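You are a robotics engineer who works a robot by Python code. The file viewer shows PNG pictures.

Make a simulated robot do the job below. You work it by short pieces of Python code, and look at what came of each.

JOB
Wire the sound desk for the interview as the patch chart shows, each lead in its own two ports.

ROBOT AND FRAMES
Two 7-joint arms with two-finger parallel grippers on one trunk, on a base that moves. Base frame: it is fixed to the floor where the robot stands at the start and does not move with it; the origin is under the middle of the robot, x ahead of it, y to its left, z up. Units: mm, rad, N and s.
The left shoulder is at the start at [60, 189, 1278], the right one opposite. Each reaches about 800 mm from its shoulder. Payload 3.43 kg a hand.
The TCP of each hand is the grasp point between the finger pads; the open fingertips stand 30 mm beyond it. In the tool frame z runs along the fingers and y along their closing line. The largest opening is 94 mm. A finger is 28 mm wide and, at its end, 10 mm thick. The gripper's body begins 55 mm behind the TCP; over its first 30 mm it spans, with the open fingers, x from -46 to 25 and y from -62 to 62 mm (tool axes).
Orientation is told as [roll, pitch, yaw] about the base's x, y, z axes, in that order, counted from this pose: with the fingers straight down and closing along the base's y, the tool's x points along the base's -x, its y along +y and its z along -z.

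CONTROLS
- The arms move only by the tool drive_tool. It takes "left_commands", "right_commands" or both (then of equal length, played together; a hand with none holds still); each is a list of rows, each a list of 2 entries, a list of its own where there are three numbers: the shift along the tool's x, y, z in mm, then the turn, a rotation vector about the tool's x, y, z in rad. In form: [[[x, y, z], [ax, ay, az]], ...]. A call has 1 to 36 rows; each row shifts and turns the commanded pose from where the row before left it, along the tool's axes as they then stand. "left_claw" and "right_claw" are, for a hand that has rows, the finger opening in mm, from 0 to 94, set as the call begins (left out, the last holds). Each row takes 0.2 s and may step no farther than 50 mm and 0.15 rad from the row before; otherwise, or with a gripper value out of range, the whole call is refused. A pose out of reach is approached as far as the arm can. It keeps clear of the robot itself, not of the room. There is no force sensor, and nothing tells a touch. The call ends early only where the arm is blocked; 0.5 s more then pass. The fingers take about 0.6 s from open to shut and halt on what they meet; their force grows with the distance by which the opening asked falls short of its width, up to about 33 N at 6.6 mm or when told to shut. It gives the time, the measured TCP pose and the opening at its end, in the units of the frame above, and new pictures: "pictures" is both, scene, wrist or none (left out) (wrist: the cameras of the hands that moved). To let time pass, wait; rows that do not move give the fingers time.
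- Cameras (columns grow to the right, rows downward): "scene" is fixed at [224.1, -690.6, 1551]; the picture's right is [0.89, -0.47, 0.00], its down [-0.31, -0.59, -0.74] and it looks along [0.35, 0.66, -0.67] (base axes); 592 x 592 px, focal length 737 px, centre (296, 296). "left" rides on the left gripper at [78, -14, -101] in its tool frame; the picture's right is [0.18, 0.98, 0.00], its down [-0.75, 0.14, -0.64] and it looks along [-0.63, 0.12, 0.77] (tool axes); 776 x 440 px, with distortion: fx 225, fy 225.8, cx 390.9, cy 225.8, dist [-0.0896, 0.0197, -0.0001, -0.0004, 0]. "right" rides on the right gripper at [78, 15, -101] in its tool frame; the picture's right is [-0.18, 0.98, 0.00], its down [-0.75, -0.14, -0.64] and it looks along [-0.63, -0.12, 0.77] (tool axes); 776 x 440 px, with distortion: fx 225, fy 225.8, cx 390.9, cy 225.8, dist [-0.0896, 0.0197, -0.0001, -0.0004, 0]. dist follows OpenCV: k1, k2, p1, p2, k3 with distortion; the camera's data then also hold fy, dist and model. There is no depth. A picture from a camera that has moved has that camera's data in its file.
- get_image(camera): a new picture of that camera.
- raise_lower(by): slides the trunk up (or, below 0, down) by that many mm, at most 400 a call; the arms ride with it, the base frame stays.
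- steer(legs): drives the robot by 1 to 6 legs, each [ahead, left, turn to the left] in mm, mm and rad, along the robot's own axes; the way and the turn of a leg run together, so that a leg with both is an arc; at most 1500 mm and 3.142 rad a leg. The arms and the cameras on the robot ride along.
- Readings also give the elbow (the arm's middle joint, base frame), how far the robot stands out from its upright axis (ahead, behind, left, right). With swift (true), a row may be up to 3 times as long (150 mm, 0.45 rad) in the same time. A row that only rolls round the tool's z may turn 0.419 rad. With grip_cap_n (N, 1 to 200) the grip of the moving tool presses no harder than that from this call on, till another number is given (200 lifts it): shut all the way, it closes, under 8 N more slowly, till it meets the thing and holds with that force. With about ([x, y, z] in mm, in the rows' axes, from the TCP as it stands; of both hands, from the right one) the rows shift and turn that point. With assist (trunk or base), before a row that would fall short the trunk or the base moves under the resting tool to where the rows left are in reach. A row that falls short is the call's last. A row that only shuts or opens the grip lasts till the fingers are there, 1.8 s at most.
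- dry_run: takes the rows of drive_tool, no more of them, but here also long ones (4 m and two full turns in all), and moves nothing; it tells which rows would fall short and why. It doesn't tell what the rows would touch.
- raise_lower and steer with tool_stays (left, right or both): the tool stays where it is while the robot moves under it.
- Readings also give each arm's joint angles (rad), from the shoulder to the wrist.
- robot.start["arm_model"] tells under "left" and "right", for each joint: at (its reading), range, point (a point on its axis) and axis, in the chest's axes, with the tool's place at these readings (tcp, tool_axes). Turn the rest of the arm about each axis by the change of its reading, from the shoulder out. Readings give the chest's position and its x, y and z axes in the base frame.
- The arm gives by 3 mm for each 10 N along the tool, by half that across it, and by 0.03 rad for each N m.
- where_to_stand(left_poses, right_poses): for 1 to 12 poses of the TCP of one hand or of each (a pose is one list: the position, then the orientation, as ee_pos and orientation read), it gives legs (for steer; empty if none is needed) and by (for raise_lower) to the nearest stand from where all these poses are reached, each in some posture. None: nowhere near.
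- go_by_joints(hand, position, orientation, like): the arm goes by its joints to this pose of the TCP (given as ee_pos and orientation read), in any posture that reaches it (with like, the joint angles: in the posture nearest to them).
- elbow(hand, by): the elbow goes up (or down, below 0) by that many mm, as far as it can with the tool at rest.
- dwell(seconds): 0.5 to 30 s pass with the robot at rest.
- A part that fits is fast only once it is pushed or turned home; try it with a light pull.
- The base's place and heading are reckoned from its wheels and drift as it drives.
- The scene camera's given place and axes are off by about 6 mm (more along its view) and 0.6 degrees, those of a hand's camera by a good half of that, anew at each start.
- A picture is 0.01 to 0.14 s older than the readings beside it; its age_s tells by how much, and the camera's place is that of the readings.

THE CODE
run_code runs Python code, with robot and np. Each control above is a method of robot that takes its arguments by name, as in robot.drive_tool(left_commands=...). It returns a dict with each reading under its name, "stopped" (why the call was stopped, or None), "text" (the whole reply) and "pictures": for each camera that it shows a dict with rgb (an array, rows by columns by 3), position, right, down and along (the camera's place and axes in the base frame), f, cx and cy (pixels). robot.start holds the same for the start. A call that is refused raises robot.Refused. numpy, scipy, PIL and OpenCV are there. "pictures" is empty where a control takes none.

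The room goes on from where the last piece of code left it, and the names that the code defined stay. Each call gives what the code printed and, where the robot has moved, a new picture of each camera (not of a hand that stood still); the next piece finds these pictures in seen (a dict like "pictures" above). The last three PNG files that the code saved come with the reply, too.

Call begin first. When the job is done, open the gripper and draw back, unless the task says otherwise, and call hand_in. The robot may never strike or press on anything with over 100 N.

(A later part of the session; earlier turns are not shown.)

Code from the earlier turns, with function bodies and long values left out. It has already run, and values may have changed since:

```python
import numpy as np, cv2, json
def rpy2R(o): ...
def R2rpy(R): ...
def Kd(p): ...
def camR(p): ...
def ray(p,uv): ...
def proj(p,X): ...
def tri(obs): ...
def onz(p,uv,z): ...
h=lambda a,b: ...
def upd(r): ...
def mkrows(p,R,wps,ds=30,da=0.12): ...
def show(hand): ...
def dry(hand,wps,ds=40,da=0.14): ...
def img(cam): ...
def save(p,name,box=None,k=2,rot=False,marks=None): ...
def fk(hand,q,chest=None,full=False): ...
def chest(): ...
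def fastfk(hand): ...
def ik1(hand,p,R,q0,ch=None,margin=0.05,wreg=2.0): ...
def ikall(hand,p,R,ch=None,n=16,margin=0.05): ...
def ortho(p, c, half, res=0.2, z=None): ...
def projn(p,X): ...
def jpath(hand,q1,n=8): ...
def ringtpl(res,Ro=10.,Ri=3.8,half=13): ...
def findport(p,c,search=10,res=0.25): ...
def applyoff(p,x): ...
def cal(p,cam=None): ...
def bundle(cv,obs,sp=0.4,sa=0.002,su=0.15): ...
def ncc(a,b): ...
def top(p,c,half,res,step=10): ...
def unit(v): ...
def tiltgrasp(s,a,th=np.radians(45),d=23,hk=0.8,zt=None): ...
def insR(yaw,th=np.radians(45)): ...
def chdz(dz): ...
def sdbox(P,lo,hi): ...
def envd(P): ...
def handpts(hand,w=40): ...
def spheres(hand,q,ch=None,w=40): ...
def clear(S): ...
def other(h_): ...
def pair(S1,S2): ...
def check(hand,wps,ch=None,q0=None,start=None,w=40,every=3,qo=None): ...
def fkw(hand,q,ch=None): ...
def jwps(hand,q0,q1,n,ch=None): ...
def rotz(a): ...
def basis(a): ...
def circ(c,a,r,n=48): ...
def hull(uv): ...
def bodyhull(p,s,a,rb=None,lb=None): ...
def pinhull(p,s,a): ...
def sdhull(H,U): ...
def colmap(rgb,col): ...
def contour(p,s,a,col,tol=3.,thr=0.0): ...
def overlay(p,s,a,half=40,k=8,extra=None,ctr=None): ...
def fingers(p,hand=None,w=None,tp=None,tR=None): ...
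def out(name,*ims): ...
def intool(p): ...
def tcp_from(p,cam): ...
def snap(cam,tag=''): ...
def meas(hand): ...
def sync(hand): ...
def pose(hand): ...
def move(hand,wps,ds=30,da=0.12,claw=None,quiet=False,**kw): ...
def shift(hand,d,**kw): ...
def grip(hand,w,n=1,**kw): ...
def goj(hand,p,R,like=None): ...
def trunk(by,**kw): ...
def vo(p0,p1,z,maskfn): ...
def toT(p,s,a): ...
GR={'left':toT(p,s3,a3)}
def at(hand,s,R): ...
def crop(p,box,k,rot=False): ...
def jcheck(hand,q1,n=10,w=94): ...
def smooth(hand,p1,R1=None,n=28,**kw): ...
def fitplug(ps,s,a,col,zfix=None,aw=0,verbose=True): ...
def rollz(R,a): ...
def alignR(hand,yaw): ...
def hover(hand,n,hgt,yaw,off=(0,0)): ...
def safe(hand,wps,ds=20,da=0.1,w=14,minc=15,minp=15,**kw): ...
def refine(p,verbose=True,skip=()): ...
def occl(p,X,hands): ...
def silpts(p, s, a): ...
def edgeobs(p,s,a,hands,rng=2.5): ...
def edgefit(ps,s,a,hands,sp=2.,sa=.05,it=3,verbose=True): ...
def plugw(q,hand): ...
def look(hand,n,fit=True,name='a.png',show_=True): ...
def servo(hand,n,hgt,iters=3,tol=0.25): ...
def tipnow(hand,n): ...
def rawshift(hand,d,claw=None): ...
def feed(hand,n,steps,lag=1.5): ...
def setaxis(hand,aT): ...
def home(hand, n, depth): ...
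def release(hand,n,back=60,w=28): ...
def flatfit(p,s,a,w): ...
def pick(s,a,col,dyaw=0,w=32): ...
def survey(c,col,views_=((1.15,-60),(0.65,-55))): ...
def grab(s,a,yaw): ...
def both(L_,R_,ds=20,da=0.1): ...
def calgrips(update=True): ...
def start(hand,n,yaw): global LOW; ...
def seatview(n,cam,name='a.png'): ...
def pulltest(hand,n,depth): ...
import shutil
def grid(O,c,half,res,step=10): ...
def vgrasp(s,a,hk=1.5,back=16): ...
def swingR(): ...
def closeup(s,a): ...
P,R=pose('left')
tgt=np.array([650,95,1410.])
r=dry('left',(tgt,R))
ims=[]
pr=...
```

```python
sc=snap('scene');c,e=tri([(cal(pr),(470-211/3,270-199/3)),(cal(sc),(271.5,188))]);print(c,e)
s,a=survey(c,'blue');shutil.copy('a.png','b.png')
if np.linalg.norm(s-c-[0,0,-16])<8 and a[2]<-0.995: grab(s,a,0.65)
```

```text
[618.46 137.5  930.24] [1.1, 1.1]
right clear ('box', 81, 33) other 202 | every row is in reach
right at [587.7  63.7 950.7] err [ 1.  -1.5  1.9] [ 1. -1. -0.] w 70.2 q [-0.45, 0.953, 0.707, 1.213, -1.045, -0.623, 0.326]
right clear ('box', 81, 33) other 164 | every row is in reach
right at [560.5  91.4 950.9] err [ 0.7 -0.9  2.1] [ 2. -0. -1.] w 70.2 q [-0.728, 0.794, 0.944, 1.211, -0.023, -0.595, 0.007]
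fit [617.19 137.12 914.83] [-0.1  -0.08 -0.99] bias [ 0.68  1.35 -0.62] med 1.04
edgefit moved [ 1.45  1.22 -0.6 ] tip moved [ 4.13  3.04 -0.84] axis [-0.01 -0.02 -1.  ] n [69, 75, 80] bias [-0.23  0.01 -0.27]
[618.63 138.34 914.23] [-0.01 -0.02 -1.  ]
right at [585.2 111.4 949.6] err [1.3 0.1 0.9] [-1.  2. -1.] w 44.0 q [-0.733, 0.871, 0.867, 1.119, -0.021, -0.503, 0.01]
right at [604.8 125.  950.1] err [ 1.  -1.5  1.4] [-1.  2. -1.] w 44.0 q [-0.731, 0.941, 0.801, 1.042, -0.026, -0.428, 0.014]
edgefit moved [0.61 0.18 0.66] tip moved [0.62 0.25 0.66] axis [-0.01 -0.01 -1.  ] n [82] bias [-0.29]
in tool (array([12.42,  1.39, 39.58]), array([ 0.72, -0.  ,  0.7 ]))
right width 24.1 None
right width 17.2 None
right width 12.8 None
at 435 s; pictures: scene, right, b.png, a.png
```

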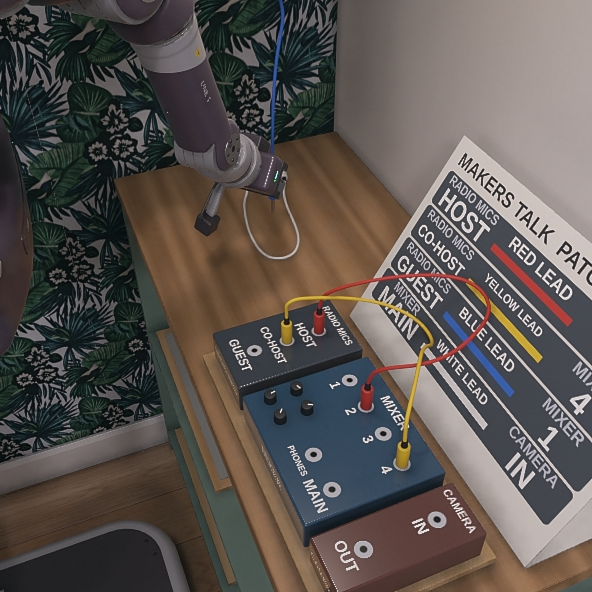

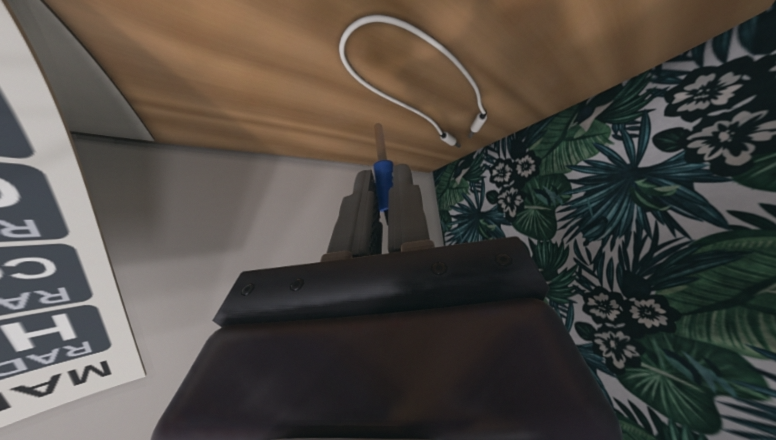

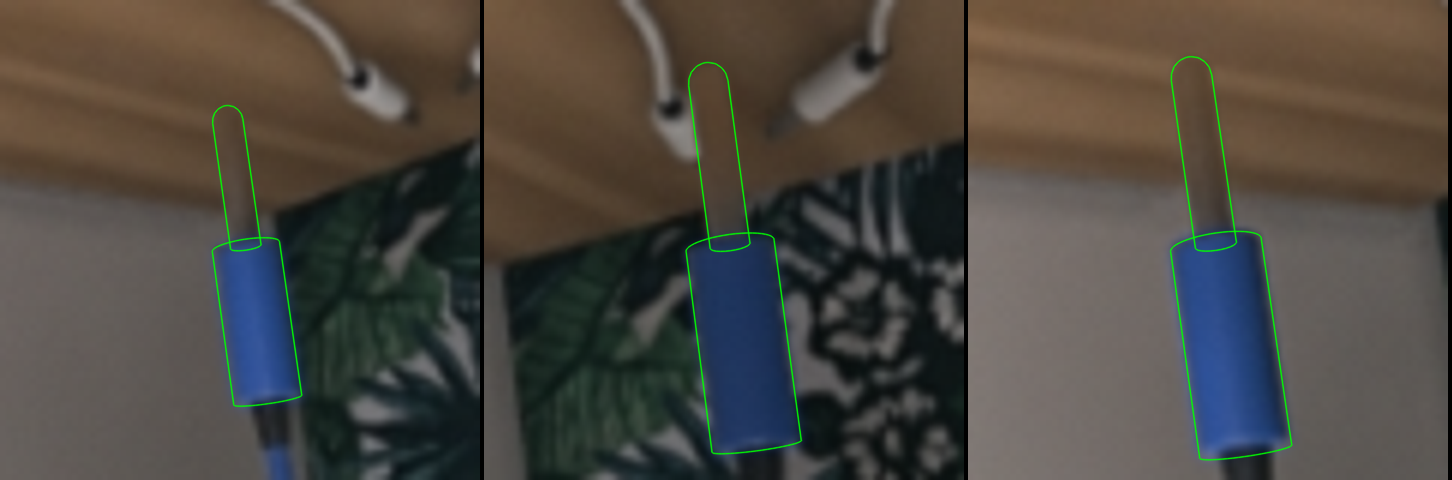

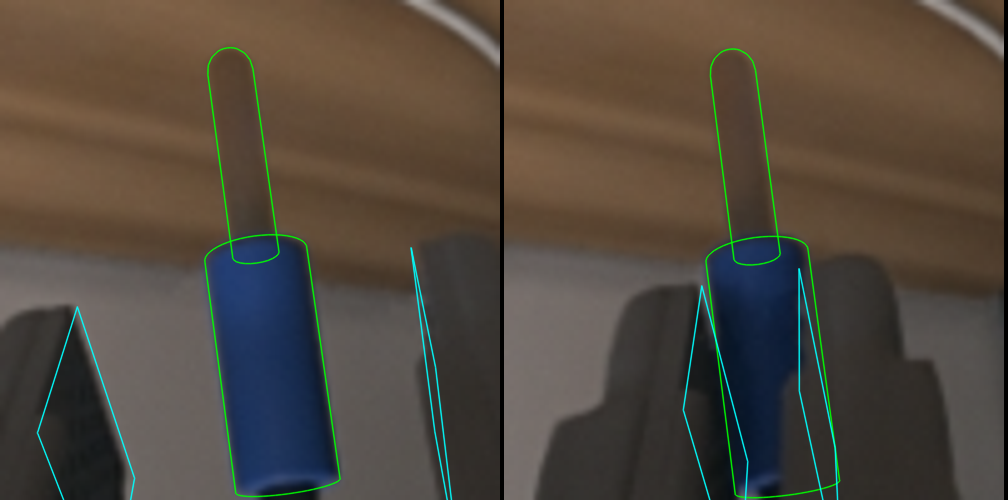

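```python
P,R=pose('left')
ok=safe('left',([645,125,1325],R),minp=30)
ok=ok and safe('right',([550,10,1000],insR(0.45)),minp=30)
ok=ok and safe('left',[([640,140,1300],rollz(R,-1.0)),([630,150,1280],rollz(R,-2.1)),([615,150,1255],rollz(R,-np.pi))],da=0.12,minp=30)
ims=[crop(snap('scene'),(130,0,592,462),1.5)]
ok=ok and safe('left',([560,130,1170],insR(-0.85)),minp=30)
ok=ok and safe('right',[([490,-60,1060],insR(0.35)),([490,-200,1060],insR(0.25))],minp=30)
ims.append(crop(snap('scene'),(130,0,592,462),1.5));out('a.png',*ims)
```

```text
left clear ('left', 150, 36) other 172 | every row is in reach
left at [ 646.2  124.  1325.6] err [ 1.2 -1.   0.6] [2. 7. 0.] w 12.3 q [0.29, -0.105, 0.848, 1.265, -2.257, -1.005, -1.635]
right clear ('box', 113, 33) other 167 | every row is in reach
right at [ 550.3    8.8 1002.5] err [ 0.3 -1.2  2.5] [-3. -5.  2.] w 12.8 q [-0.621, 0.499, 1.051, 1.492, 0.087, -0.689, -0.019]
left clear ('left', 126, 36) other 163 | every row is in reach
left at [ 614.9  148.2 1257.4] err [-0.1 -1.8  2.4] [3. 7. 3.] w 12.3 q [0.377, 0.089, 0.543, 1.721, -2.065, -0.869, 1.101]
left clear ('left', 134, 36) other 103 | every row is in reach
left at [ 560.5  128.3 1170.7] err [ 0.5 -1.7  0.7] [-0.  3.  0.] w 12.3 q [0.337, -0.054, 0.843, 1.916, -1.578, -0.677, 0.644]
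right clear ('box', 127, 6) other 107 | every row is in reach
right at [ 490.2 -201.7 1059.8] err [ 0.2 -1.7 -0.2] [-4. -4.  1.] w 12.8 q [0.08, 0.148, 1.117, 1.988, -0.386, -0.892, -0.065]
at 450 s; pictures: scene, right, left, a.png
```

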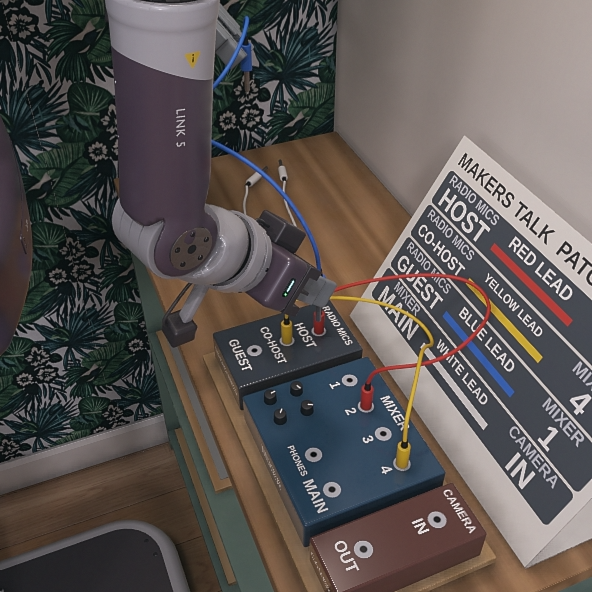

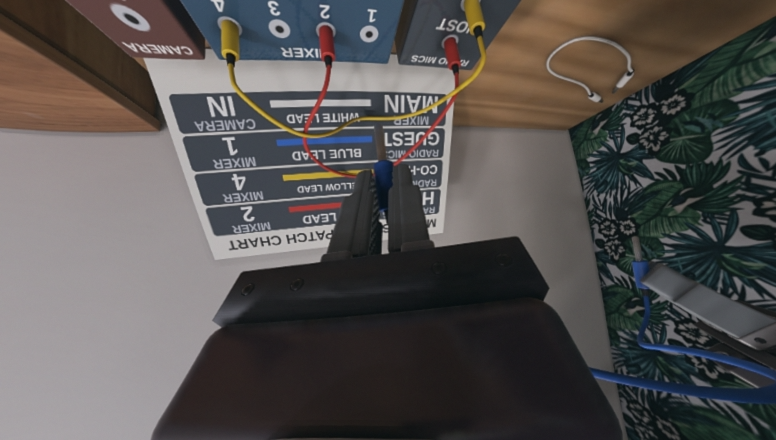

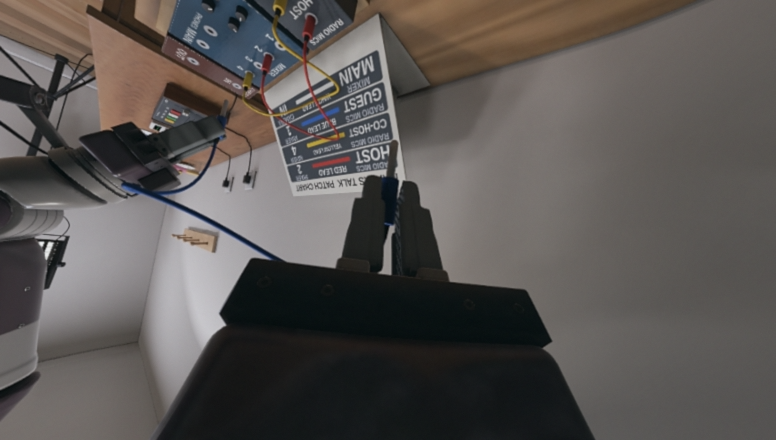

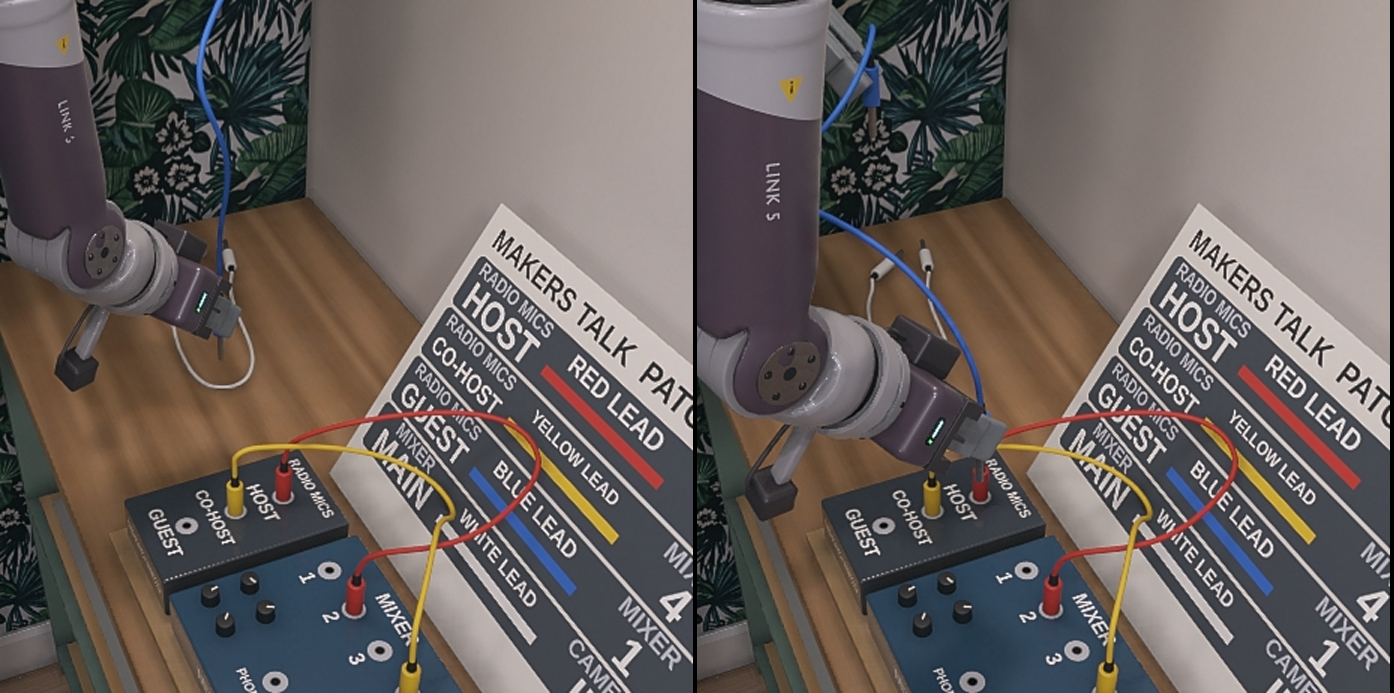

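```python
ims=[]
ok=safe('left',([570,170,1110],insR(-0.4,np.radians(52))),minp=30);ims.append(crop(snap('scene'),(130,0,460,400),1.5))
ok=ok and safe('left',([570,190,1080],insR(0.2,np.radians(52))),minp=30);ims.append(crop(snap('scene'),(130,0,460,400),1.5))
ok=ok and safe('left',([560,150,1060],insR(0.6,np.radians(50))),minp=30);ims.append(crop(snap('scene'),(130,0,460,400),1.5))
out('a.png',*ims);save(snap('right'),'b.png',k=1.5,rot=True)
```

```text
left clear ('left', 167, 36) other 235 | every row is in reach
left at [ 570.5  168.4 1113.1] err [ 0.5 -1.6  3.1] [1. 5. 6.] w 12.3 q [0.354, -0.042, 1.199, 1.824, -0.745, -0.78, 0.14]
left clear ('left', 187, 36) other 239 | every row is in reach
left at [ 570.   188.7 1082.7] err [ 0.  -1.3  2.7] [2. 6. 1.] w 12.5 q [0.026, -0.024, 1.337, 1.751, 0.29, -0.827, -0.031]
left clear ('chart', 188, 0) other 172 | every row is in reach
left at [ 559.3  148.5 1061.8] err [-0.7 -1.5  1.8] [-2.  4.  1.] w 12.5 q [-0.351, 0.208, 1.185, 1.646, 1.127, -0.822, -0.12]
at 455 s; pictures: scene, left, a.png, b.png
```

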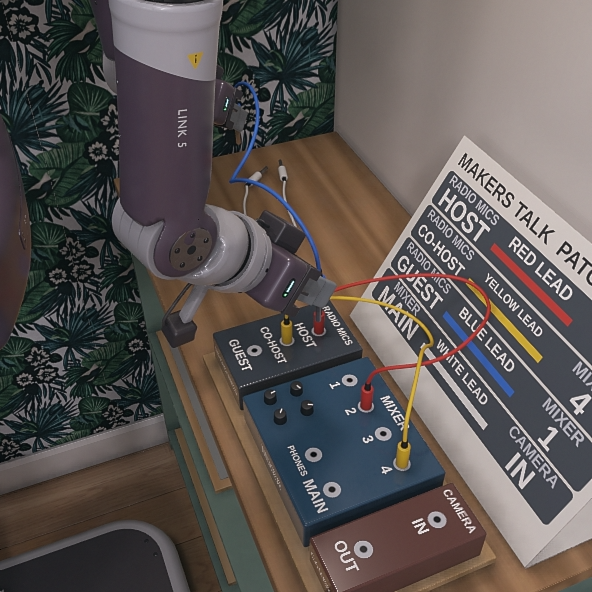

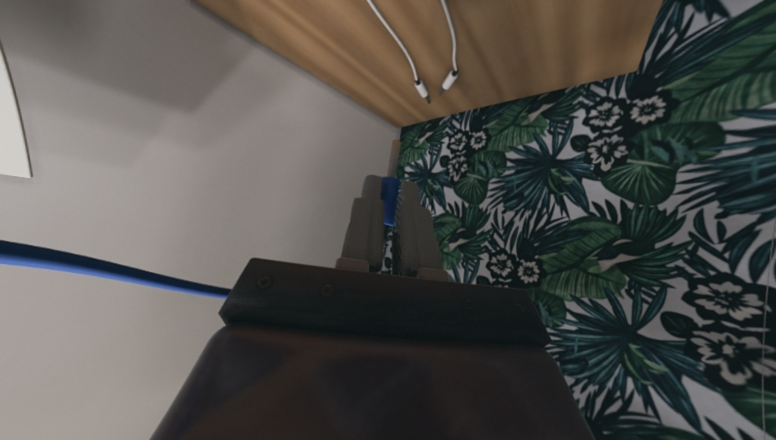

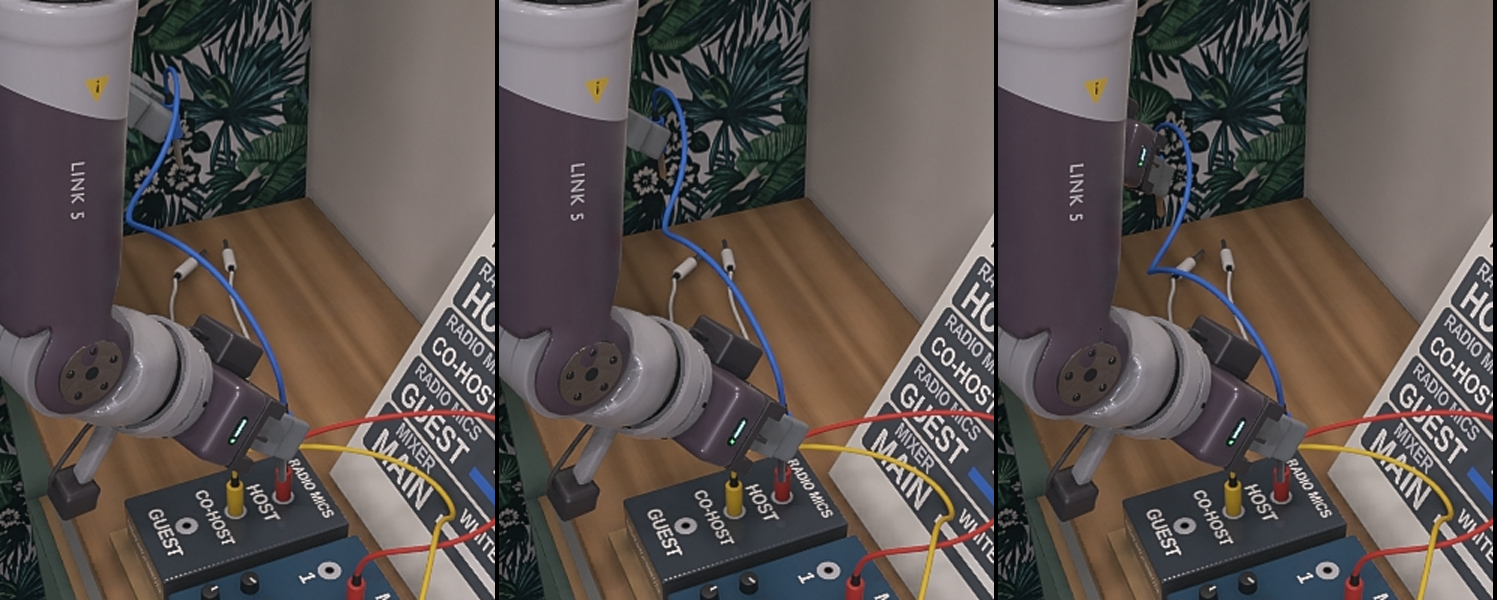

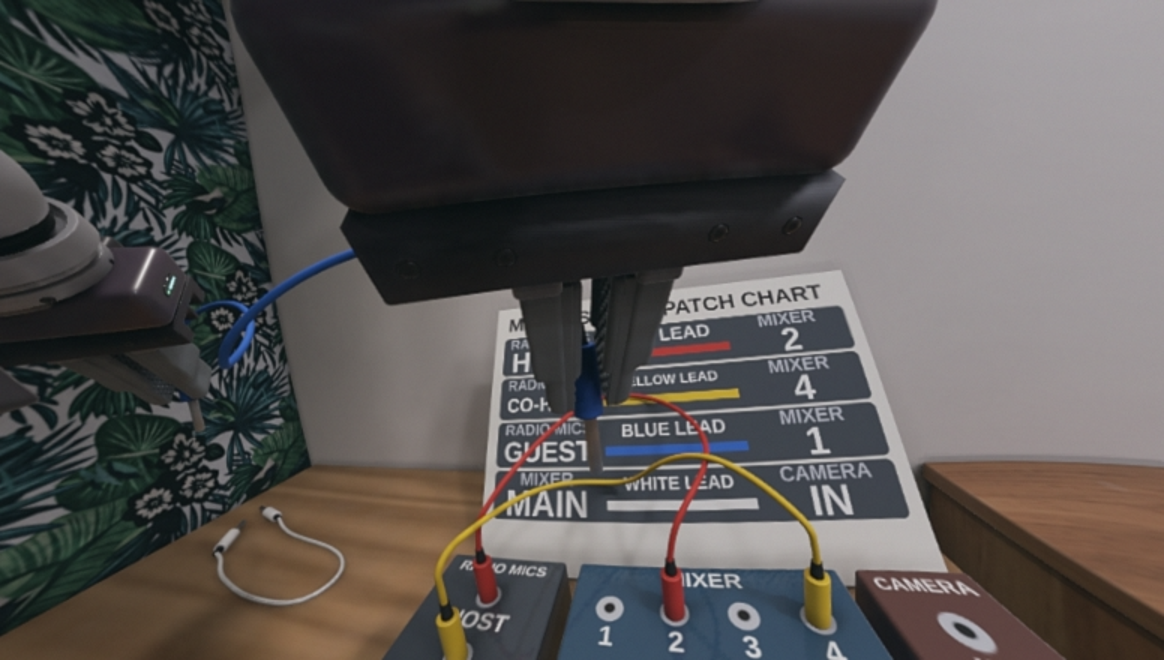

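```python
ok=safe('left',([510,80,1060],insR(0.0,np.radians(50))),minp=30)
ok=ok and both((np.array([470,-20,1030.]),insR(-0.4)),(np.array([490,-310,1030.]),insR(0.45)))
ok=ok and both(hover('left','GUEST',55,-0.5),(np.array([480,-335,1000.]),insR(0.65)))
calgrips(update=False)
```

```text
left clear ('chart', 193, 0) other 174 | every row is in reach
left at [ 510.8   78.5 1062.4] err [ 0.8 -1.5  2.4] [-1.  5.  1.] w 12.5 q [-0.435, -0.012, 1.388, 1.817, 0.51, -0.913, 0.035]
left err [ 0.4 -0.7  1.1] [-0.677, 0.066, 1.398, 1.723, 0.363, -0.824, 0.021]
right err [-1.  -4.1 -0. ] [0.621, 0.44, 0.951, 1.768, -1.143, -0.794, -0.026]
left err [-0.7 -0.5  1.5] [-0.84, 0.325, 1.419, 1.464, 0.417, -0.846, 0.03]
right err [-1.  -2.8  0.4] [0.733, 0.644, 0.84, 1.635, -1.497, -0.787, 0.037]
left ['GUEST', '1', '3', 'MAIN', 'OUT', 'PH'] [ 0.9 -0.4 -1.  -0.2  0.6  1.3] rms 0.04
right ['GUEST', '1', '3', 'IN', 'PH'] [-0.1 -0.5 -1.1  0.6  0.1  0.5] rms 0.04
edgefit moved [-0.5   1.48 -0.76] tip moved [-1.45  2.67 -0.71] axis [-0.03  0.04 -1.  ] n [45, 67] bias [-0.37 -0.17]
left (array([ 6.71,  1.08, 42.99]), array([0.74, 0.02, 0.67])) was (array([ 5.35,  0.02, 43.26]), array([ 0.71, -0.  ,  0.71]))
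edgefit moved [ 1.12  0.3  -0.54] tip moved [ 1.35  0.55 -0.54] axis [-0.01  0.01 -1.  ] n [44, 62] bias [-0.18 -0.38]
right (array([12.05, -0.15, 40.71]), array([0.71, 0.  , 0.7 ])) was (array([12.42,  0.3 , 39.58]), array([0.72, 0.  , 0.7 ]))
at 461 s; pictures: scene, right, left, a.png, b.png
```

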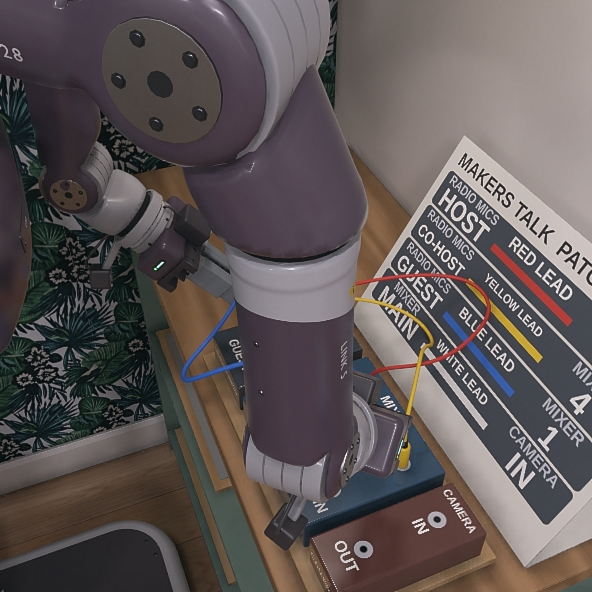

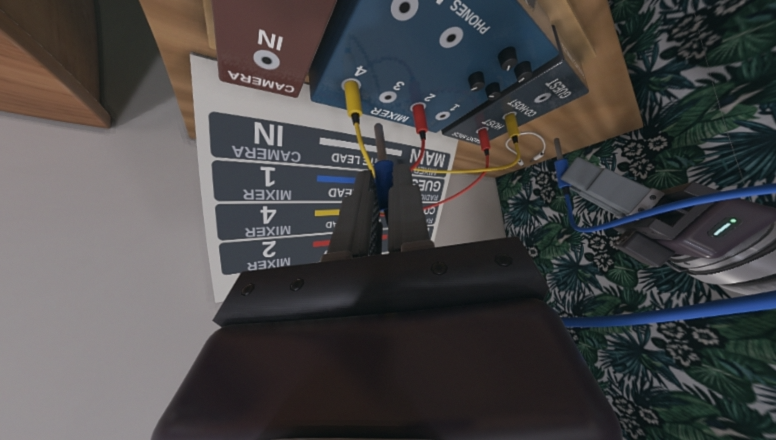

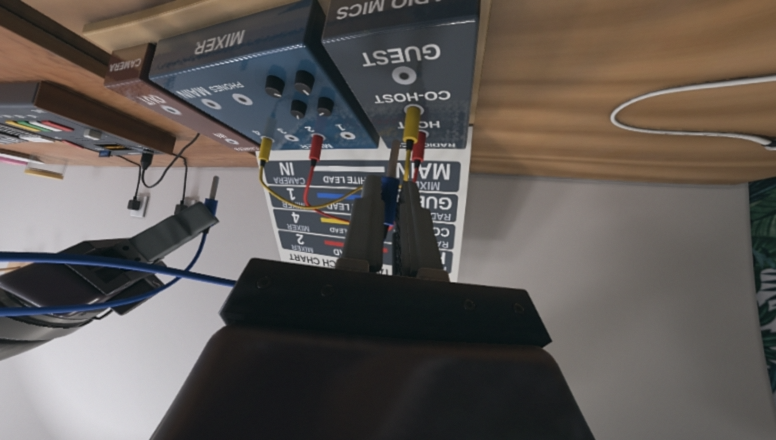

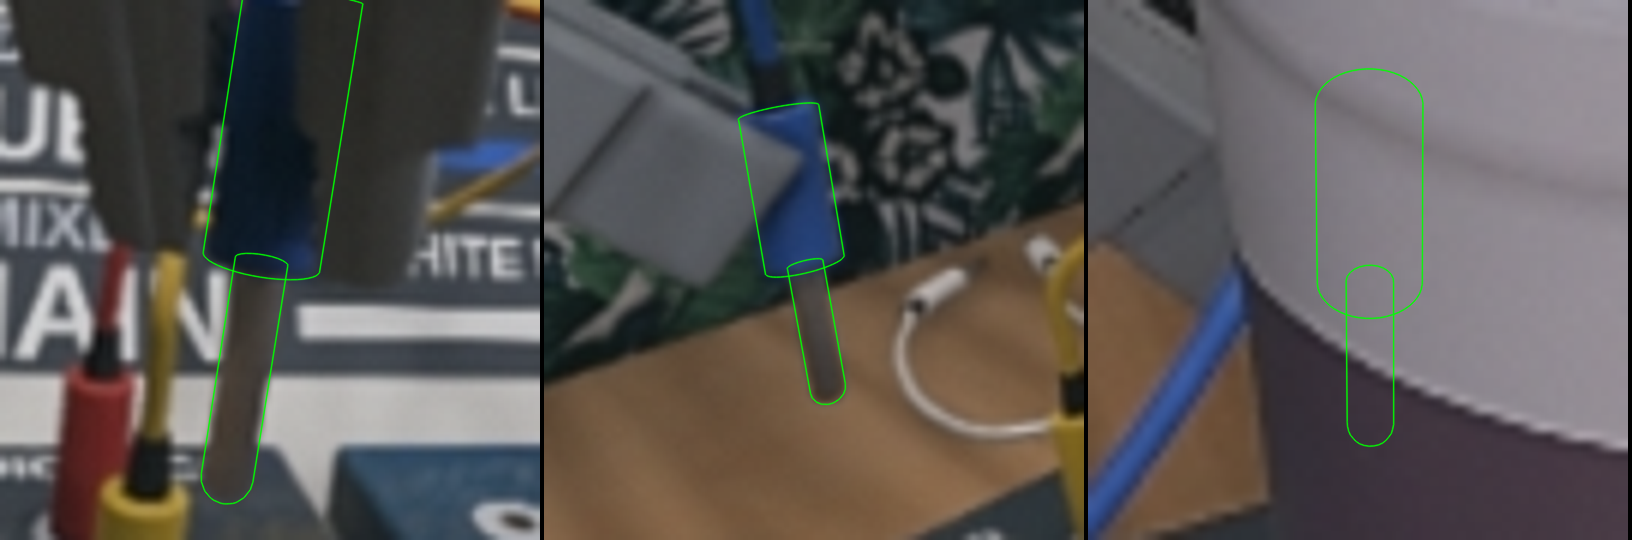

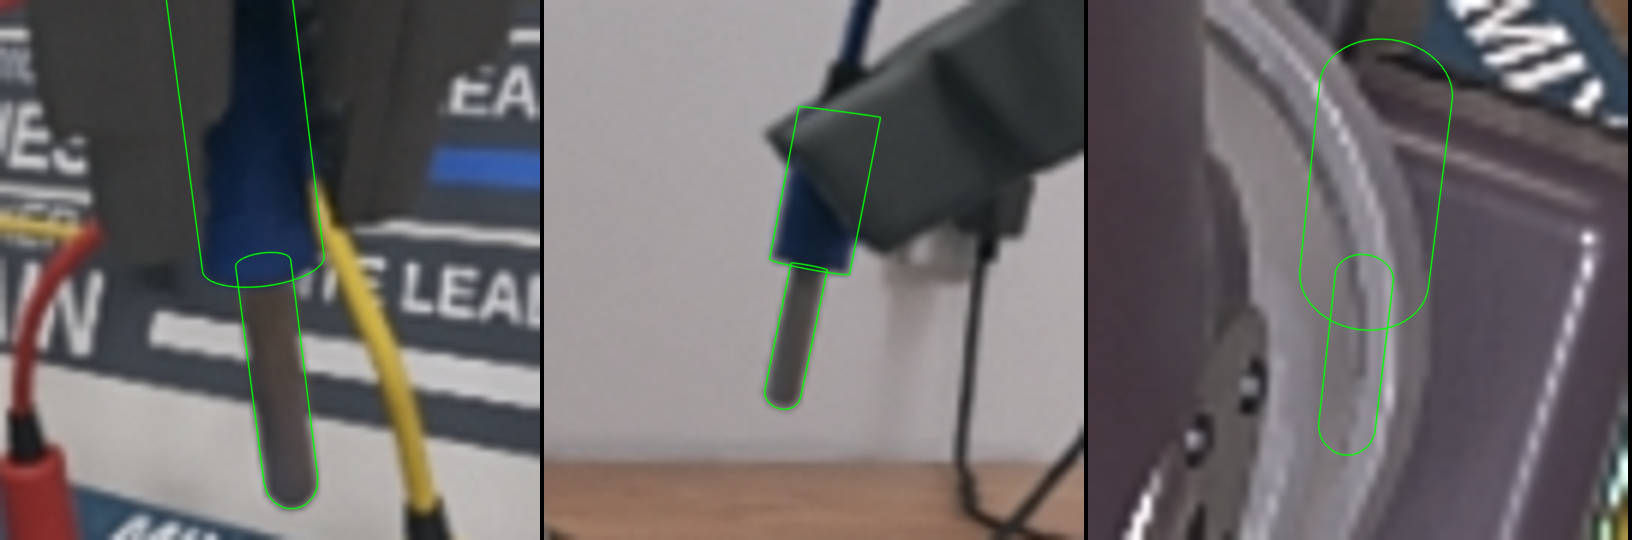

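```python
def rear(hand):
    P,R=pose(hand);return P+R@(GR[hand][0]-41*GR[hand][1])
ok=both((np.array([480,40,1040.]),insR(-0.9)),(np.array([520,-320,1070.]),insR(0.2)));print(np.linalg.norm(rear('left')-rear('right')))
ok=ok and safe('left',[([490,90,1060],insR(-1.5)),([490,115,1060],insR(-2.1))],minp=30);print(np.linalg.norm(rear('left')-rear('right')))
ims=[crop(snap('scene'),(100,0,520,460),1.6)]
ok=ok and safe('left',[([490,135,1060],insR(-2.1))],ds=8,minp=30);print(np.linalg.norm(rear('left')-rear('right')))
ims.append(crop(snap('scene'),(100,0,520,460),1.6));out('a.png',*ims);save(snap('left'),'b.png',k=1.5,rot=True)
```

```text
left err [ 0.5 -1.5  0.8] [0.0, 0.068, 1.33, 1.794, -0.768, -0.819, -0.052]
right err [-0.  -1.3 -0.1] [0.503, 0.29, 0.93, 1.852, -0.862, -0.742, 0.08]
338.7407525544521
left clear ('left', 155, 36) other 262 | every row is in reach
left at [ 490.   113.6 1062.1] err [-0.  -1.4  2.1] [6. 1. 6.] w 12.5 q [0.279, 0.592, 0.684, 1.536, -2.464, -1.018, 0.297]
412.5075300824235
left clear ('left', 137, 36) other 292 | every row is in reach
left at [ 489.4  133.8 1061.9] err [-0.6 -1.2  1.9] [ 6.  2. -0.] w 12.5 q [0.332, 0.602, 0.674, 1.527, -2.513, -1.038, 0.286]
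432.2810492958086
at 469 s; pictures: scene, right, left, a.png, b.png
```

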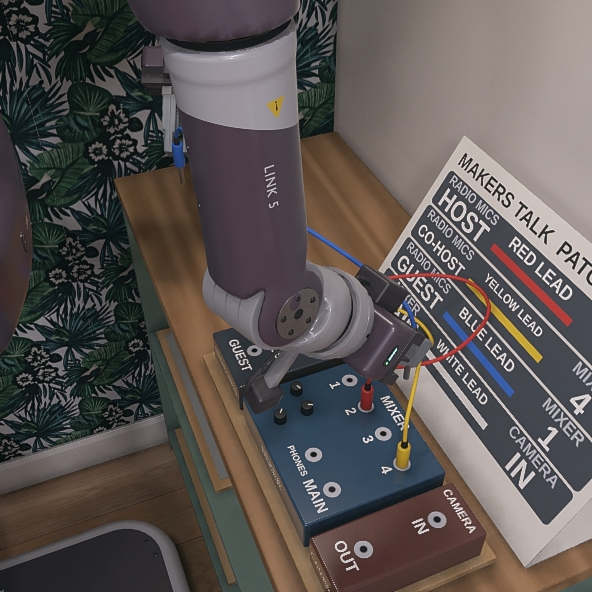

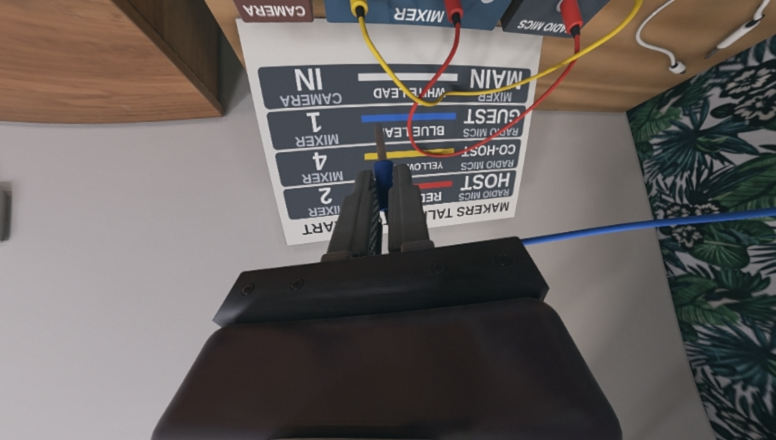

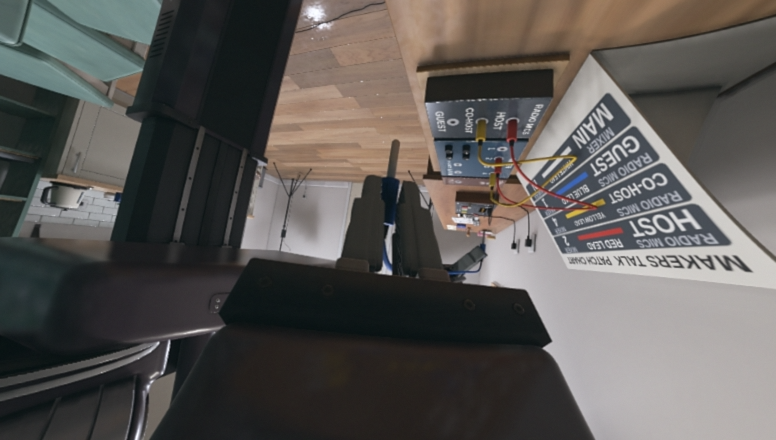

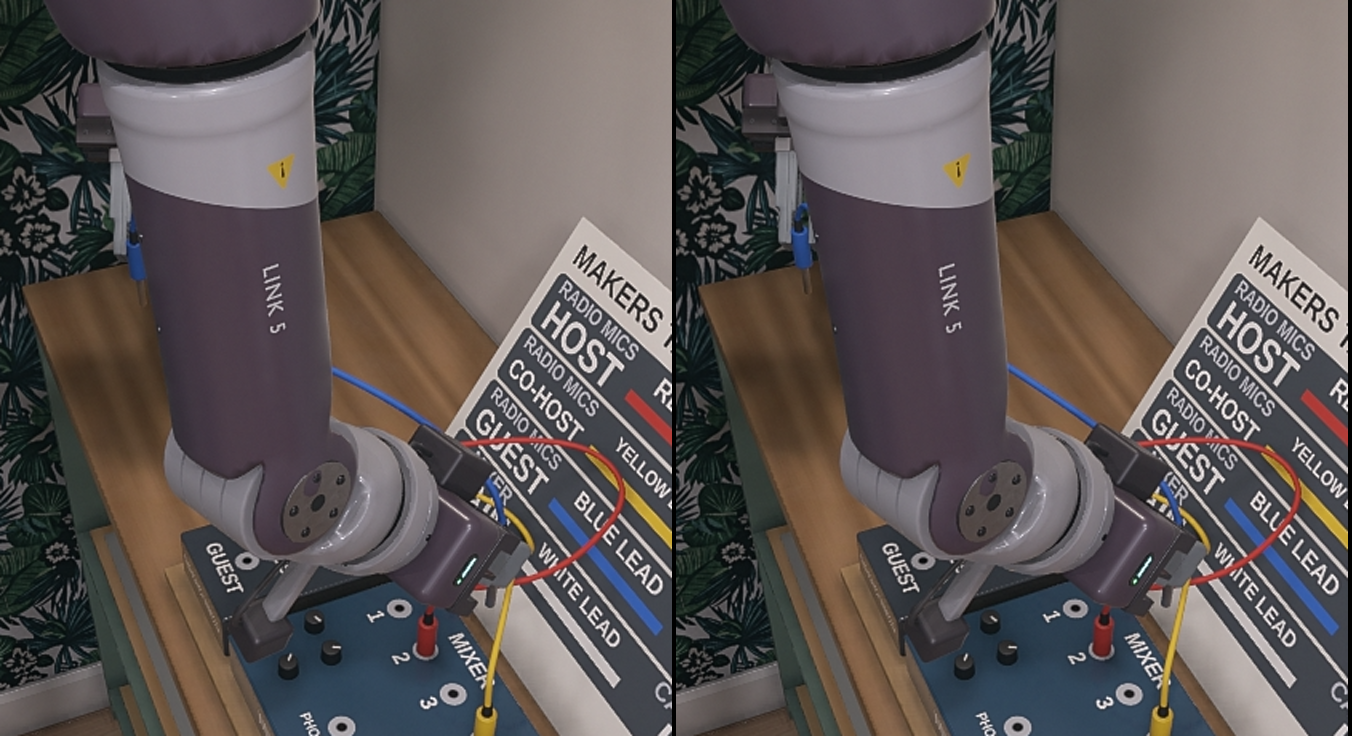

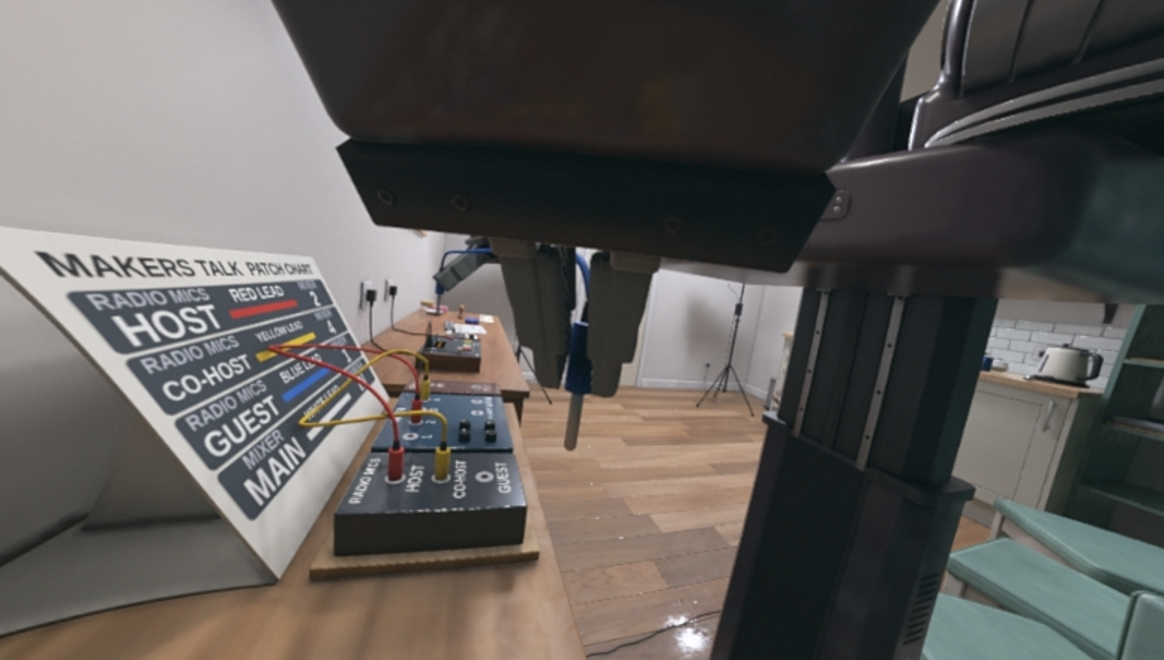

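```python
ims=[]
ok=safe('left',[([485,70,1060],insR(-1.7)),([480,20,1050],insR(-1.0))],minp=30);ims.append(crop(snap('scene'),(100,0,520,460),1.6))
ok=ok and both(hover('left','GUEST',60,-0.45),(np.array([480,-335,1010.]),insR(0.65)));ims.append(crop(snap('scene'),(100,0,520,460),1.6))
calgrips();calgrips();out('c.png',*ims)
```

```text
left clear ('left', 145, 36) other 259 | every row is in reach
left at [ 479.7   18.9 1052.2] err [-0.3 -1.1  2.2] [ 3.  4. -1.] w 12.5 q [-0.049, 0.072, 1.237, 1.841, -0.85, -0.785, -0.005]
left err [-0.9 -1.6  1.4] [-0.871, 0.307, 1.368, 1.518, 0.494, -0.827, 0.03]
right err [-0.3 -2.5  0.6] [0.726, 0.6, 0.812, 1.684, -1.517, -0.78, 0.065]
left ['GUEST', '1', '3', 'MAIN', 'OUT', 'IN', 'PH'] [-0.1 -0.1 -0.7 -0.4  0.8  0.4] rms 0.04
right ['GUEST', '1', '3', 'IN', 'PH'] [-0.3 -0.7 -0.6  0.5 -1.2  1. ] rms 0.04
edgefit moved [-0.55  1.24 -0.6 ] tip moved [-1.61  2.29 -0.55] axis [-0.04  0.04 -1.  ] n [44, 67] bias [-0.38 -0.16]
left (array([ 6.51,  0.89, 42.96]), array([0.74, 0.01, 0.67])) was (array([ 5.35,  0.02, 43.26]), array([ 0.71, -0.  ,  0.71]))
edgefit moved [ 1.    0.48 -0.7 ] tip moved [ 1.49  0.58 -0.7 ] axis [-0. -0. -1.] n [44, 62] bias [-0.2  -0.37]
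right (array([12.14,  0.08, 40.84]), array([ 0.71, -0.  ,  0.71])) was (array([12.42,  0.3 , 39.58]), array([0.72, 0.  , 0.7 ]))
left ['GUEST', '1', '3', 'MAIN', 'OUT', 'IN', 'PH'] [-0.1 -0.1 -0.7 -0.4  0.9  0.4] rms 0.04
right ['GUEST', '1', '3', 'IN', 'PH'] [-0.3 -0.7 -0.6  0.5 -1.2  1. ] rms 0.04
edgefit moved [ 0.08 -0.05 -0.04] tip moved [-0.03  0.04 -0.03] axis [-0.04  0.04 -1.  ] n [45, 67] bias [-0.38 -0.16]
left (array([ 6.47,  0.88, 43.05]), array([0.74, 0.01, 0.67])) was (array([ 6.51,  0.89, 42.96]), array([0.74, 0.01, 0.67]))
edgefit moved [ 0.   -0.03 -0.01] tip moved [-0.02  0.02 -0.01] axis [-0. -0. -1.] n [44, 62] bias [-0.21 -0.39]
right (array([12.16,  0.06, 40.84]), array([ 0.71, -0.  ,  0.71])) was (array([12.14,  0.08, 40.84]), array([ 0.71, -0.  ,  0.71]))
at 474 s; pictures: scene, right, left, a.png, b.png, c.png
```

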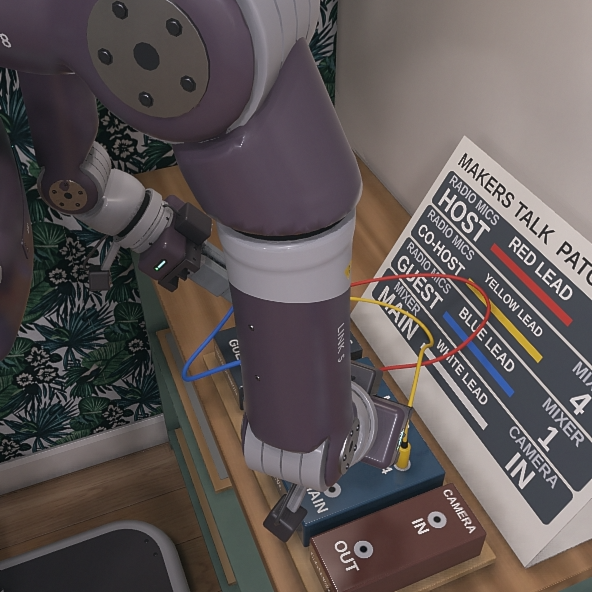

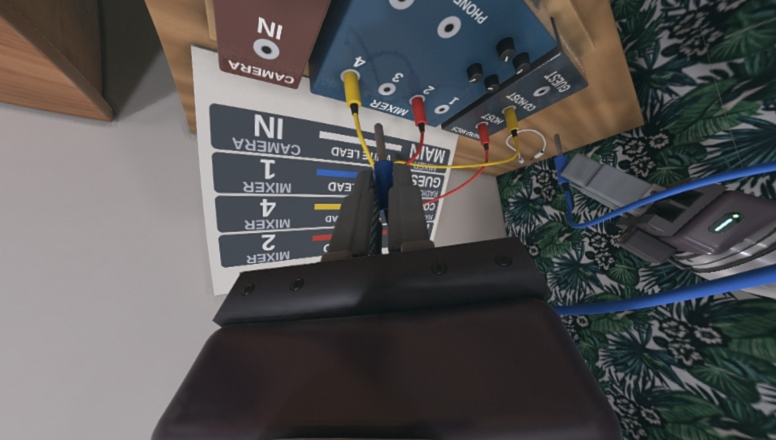

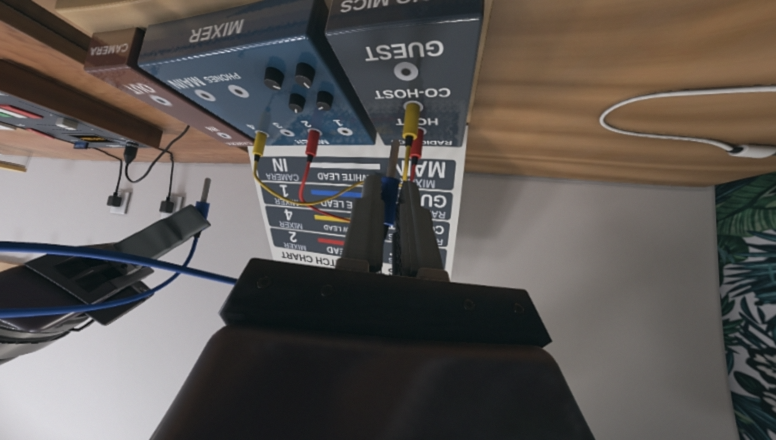

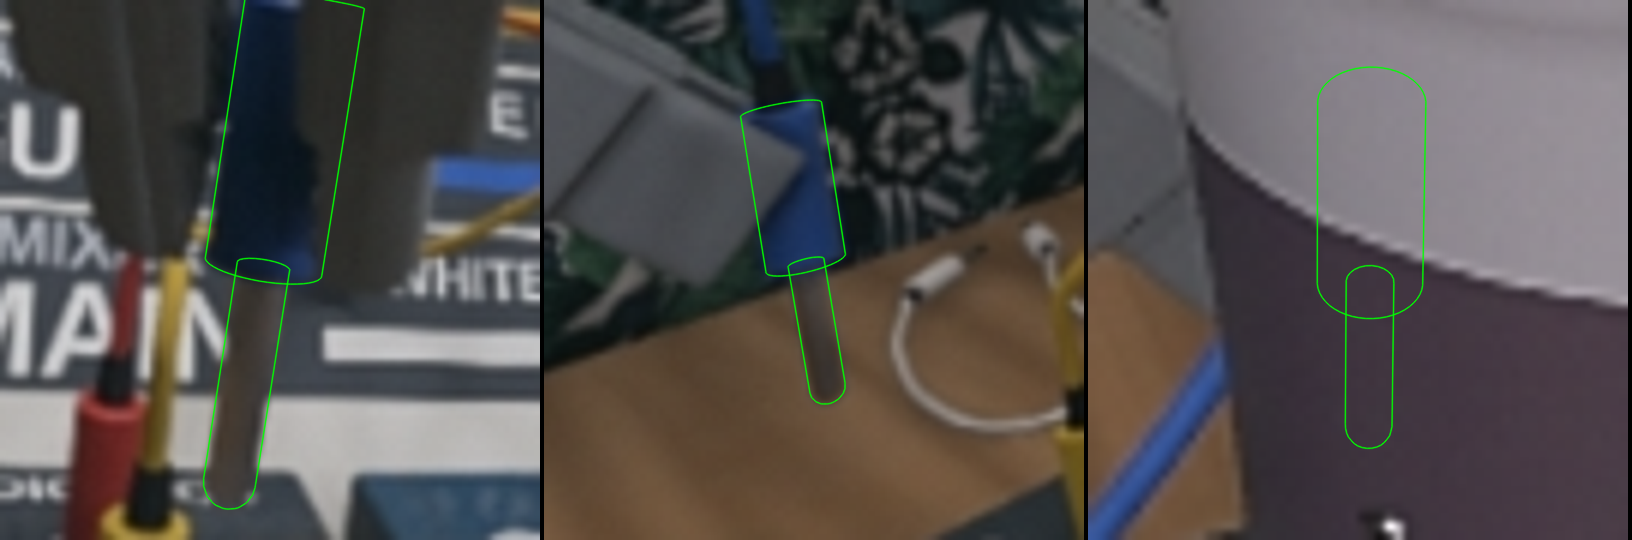

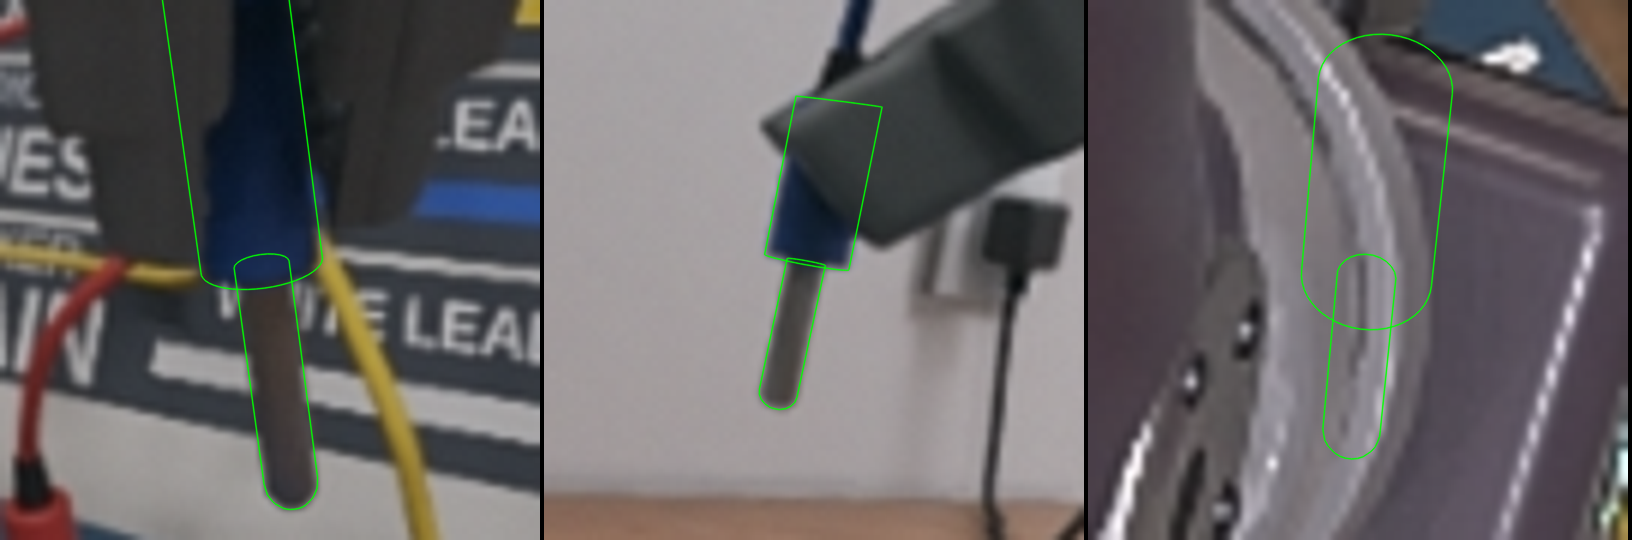

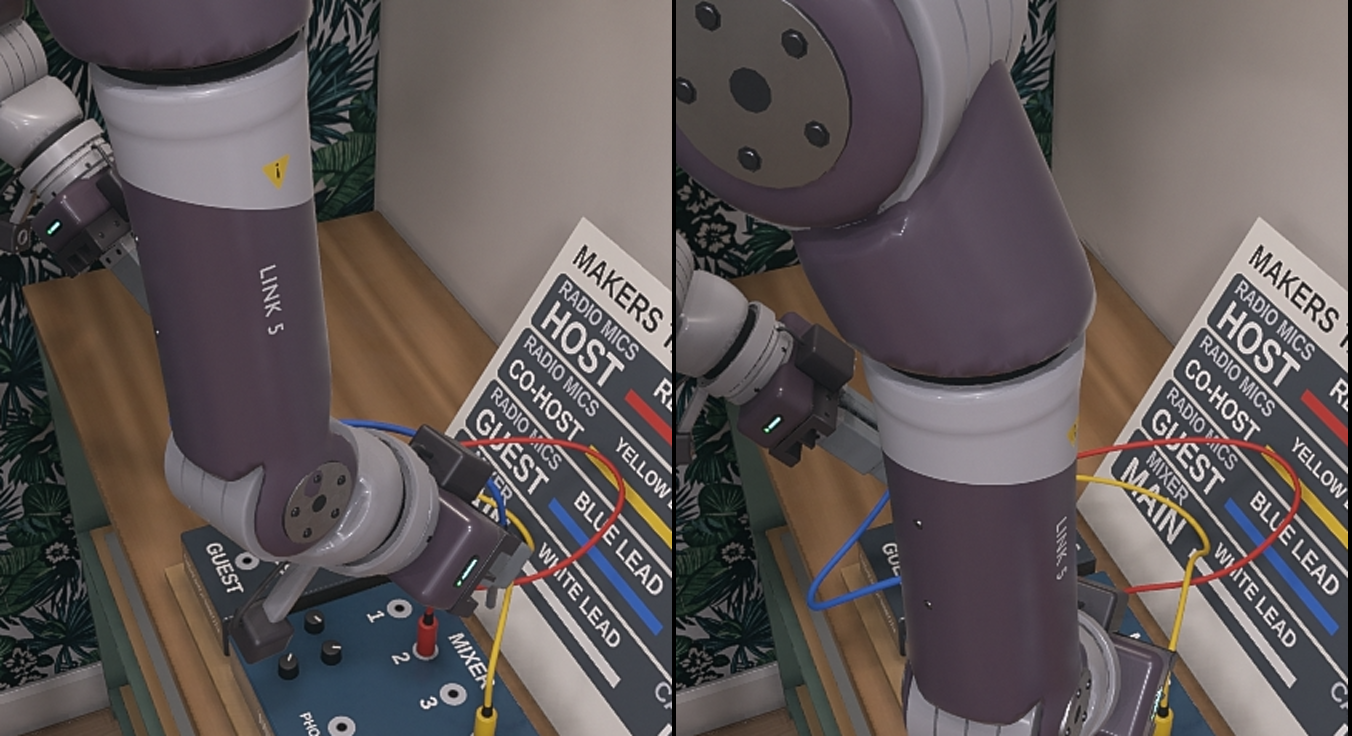

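```python
dep=start('left','GUEST',-0.5)
```

```text
left clear ('box', 42, 9) other 152 | every row is in reach
left at [455.7 -74.2 931.5] err [ 0.5 -1.2  0.9] [6. 4. 3.] w 12.5 q [-0.841, 0.545, 1.438, 1.299, 0.386, -0.962, 0.087]
err [ 0.83  0.43 -6.17] tilt [-0.01 -0.   -0.  ]
err [-0.86  0.   -0.04] tilt [-0.  0.  0.]
err [ 0.47  0.19 -0.25] tilt [ 0. -0.  0.]
before [-0.01 -0.86  2.71]
cmd 0.3 tip [0.1  0.01 0.31] lag 0.6
cmd 3.3 tip [-0.15 -0.68 -3.65] lag -0.4
cmd 7.3 tip [ 0.54 -1.58 -8.69] lag -1.4
cmd 12.3 tip [  0.73  -0.3  -12.14] lag 0.1
tip-port (own camera) [  0.73  -0.3  -12.14] axis [-0.   -0.01 -1.  ]
at 480 s; pictures: scene, left, a.png
```

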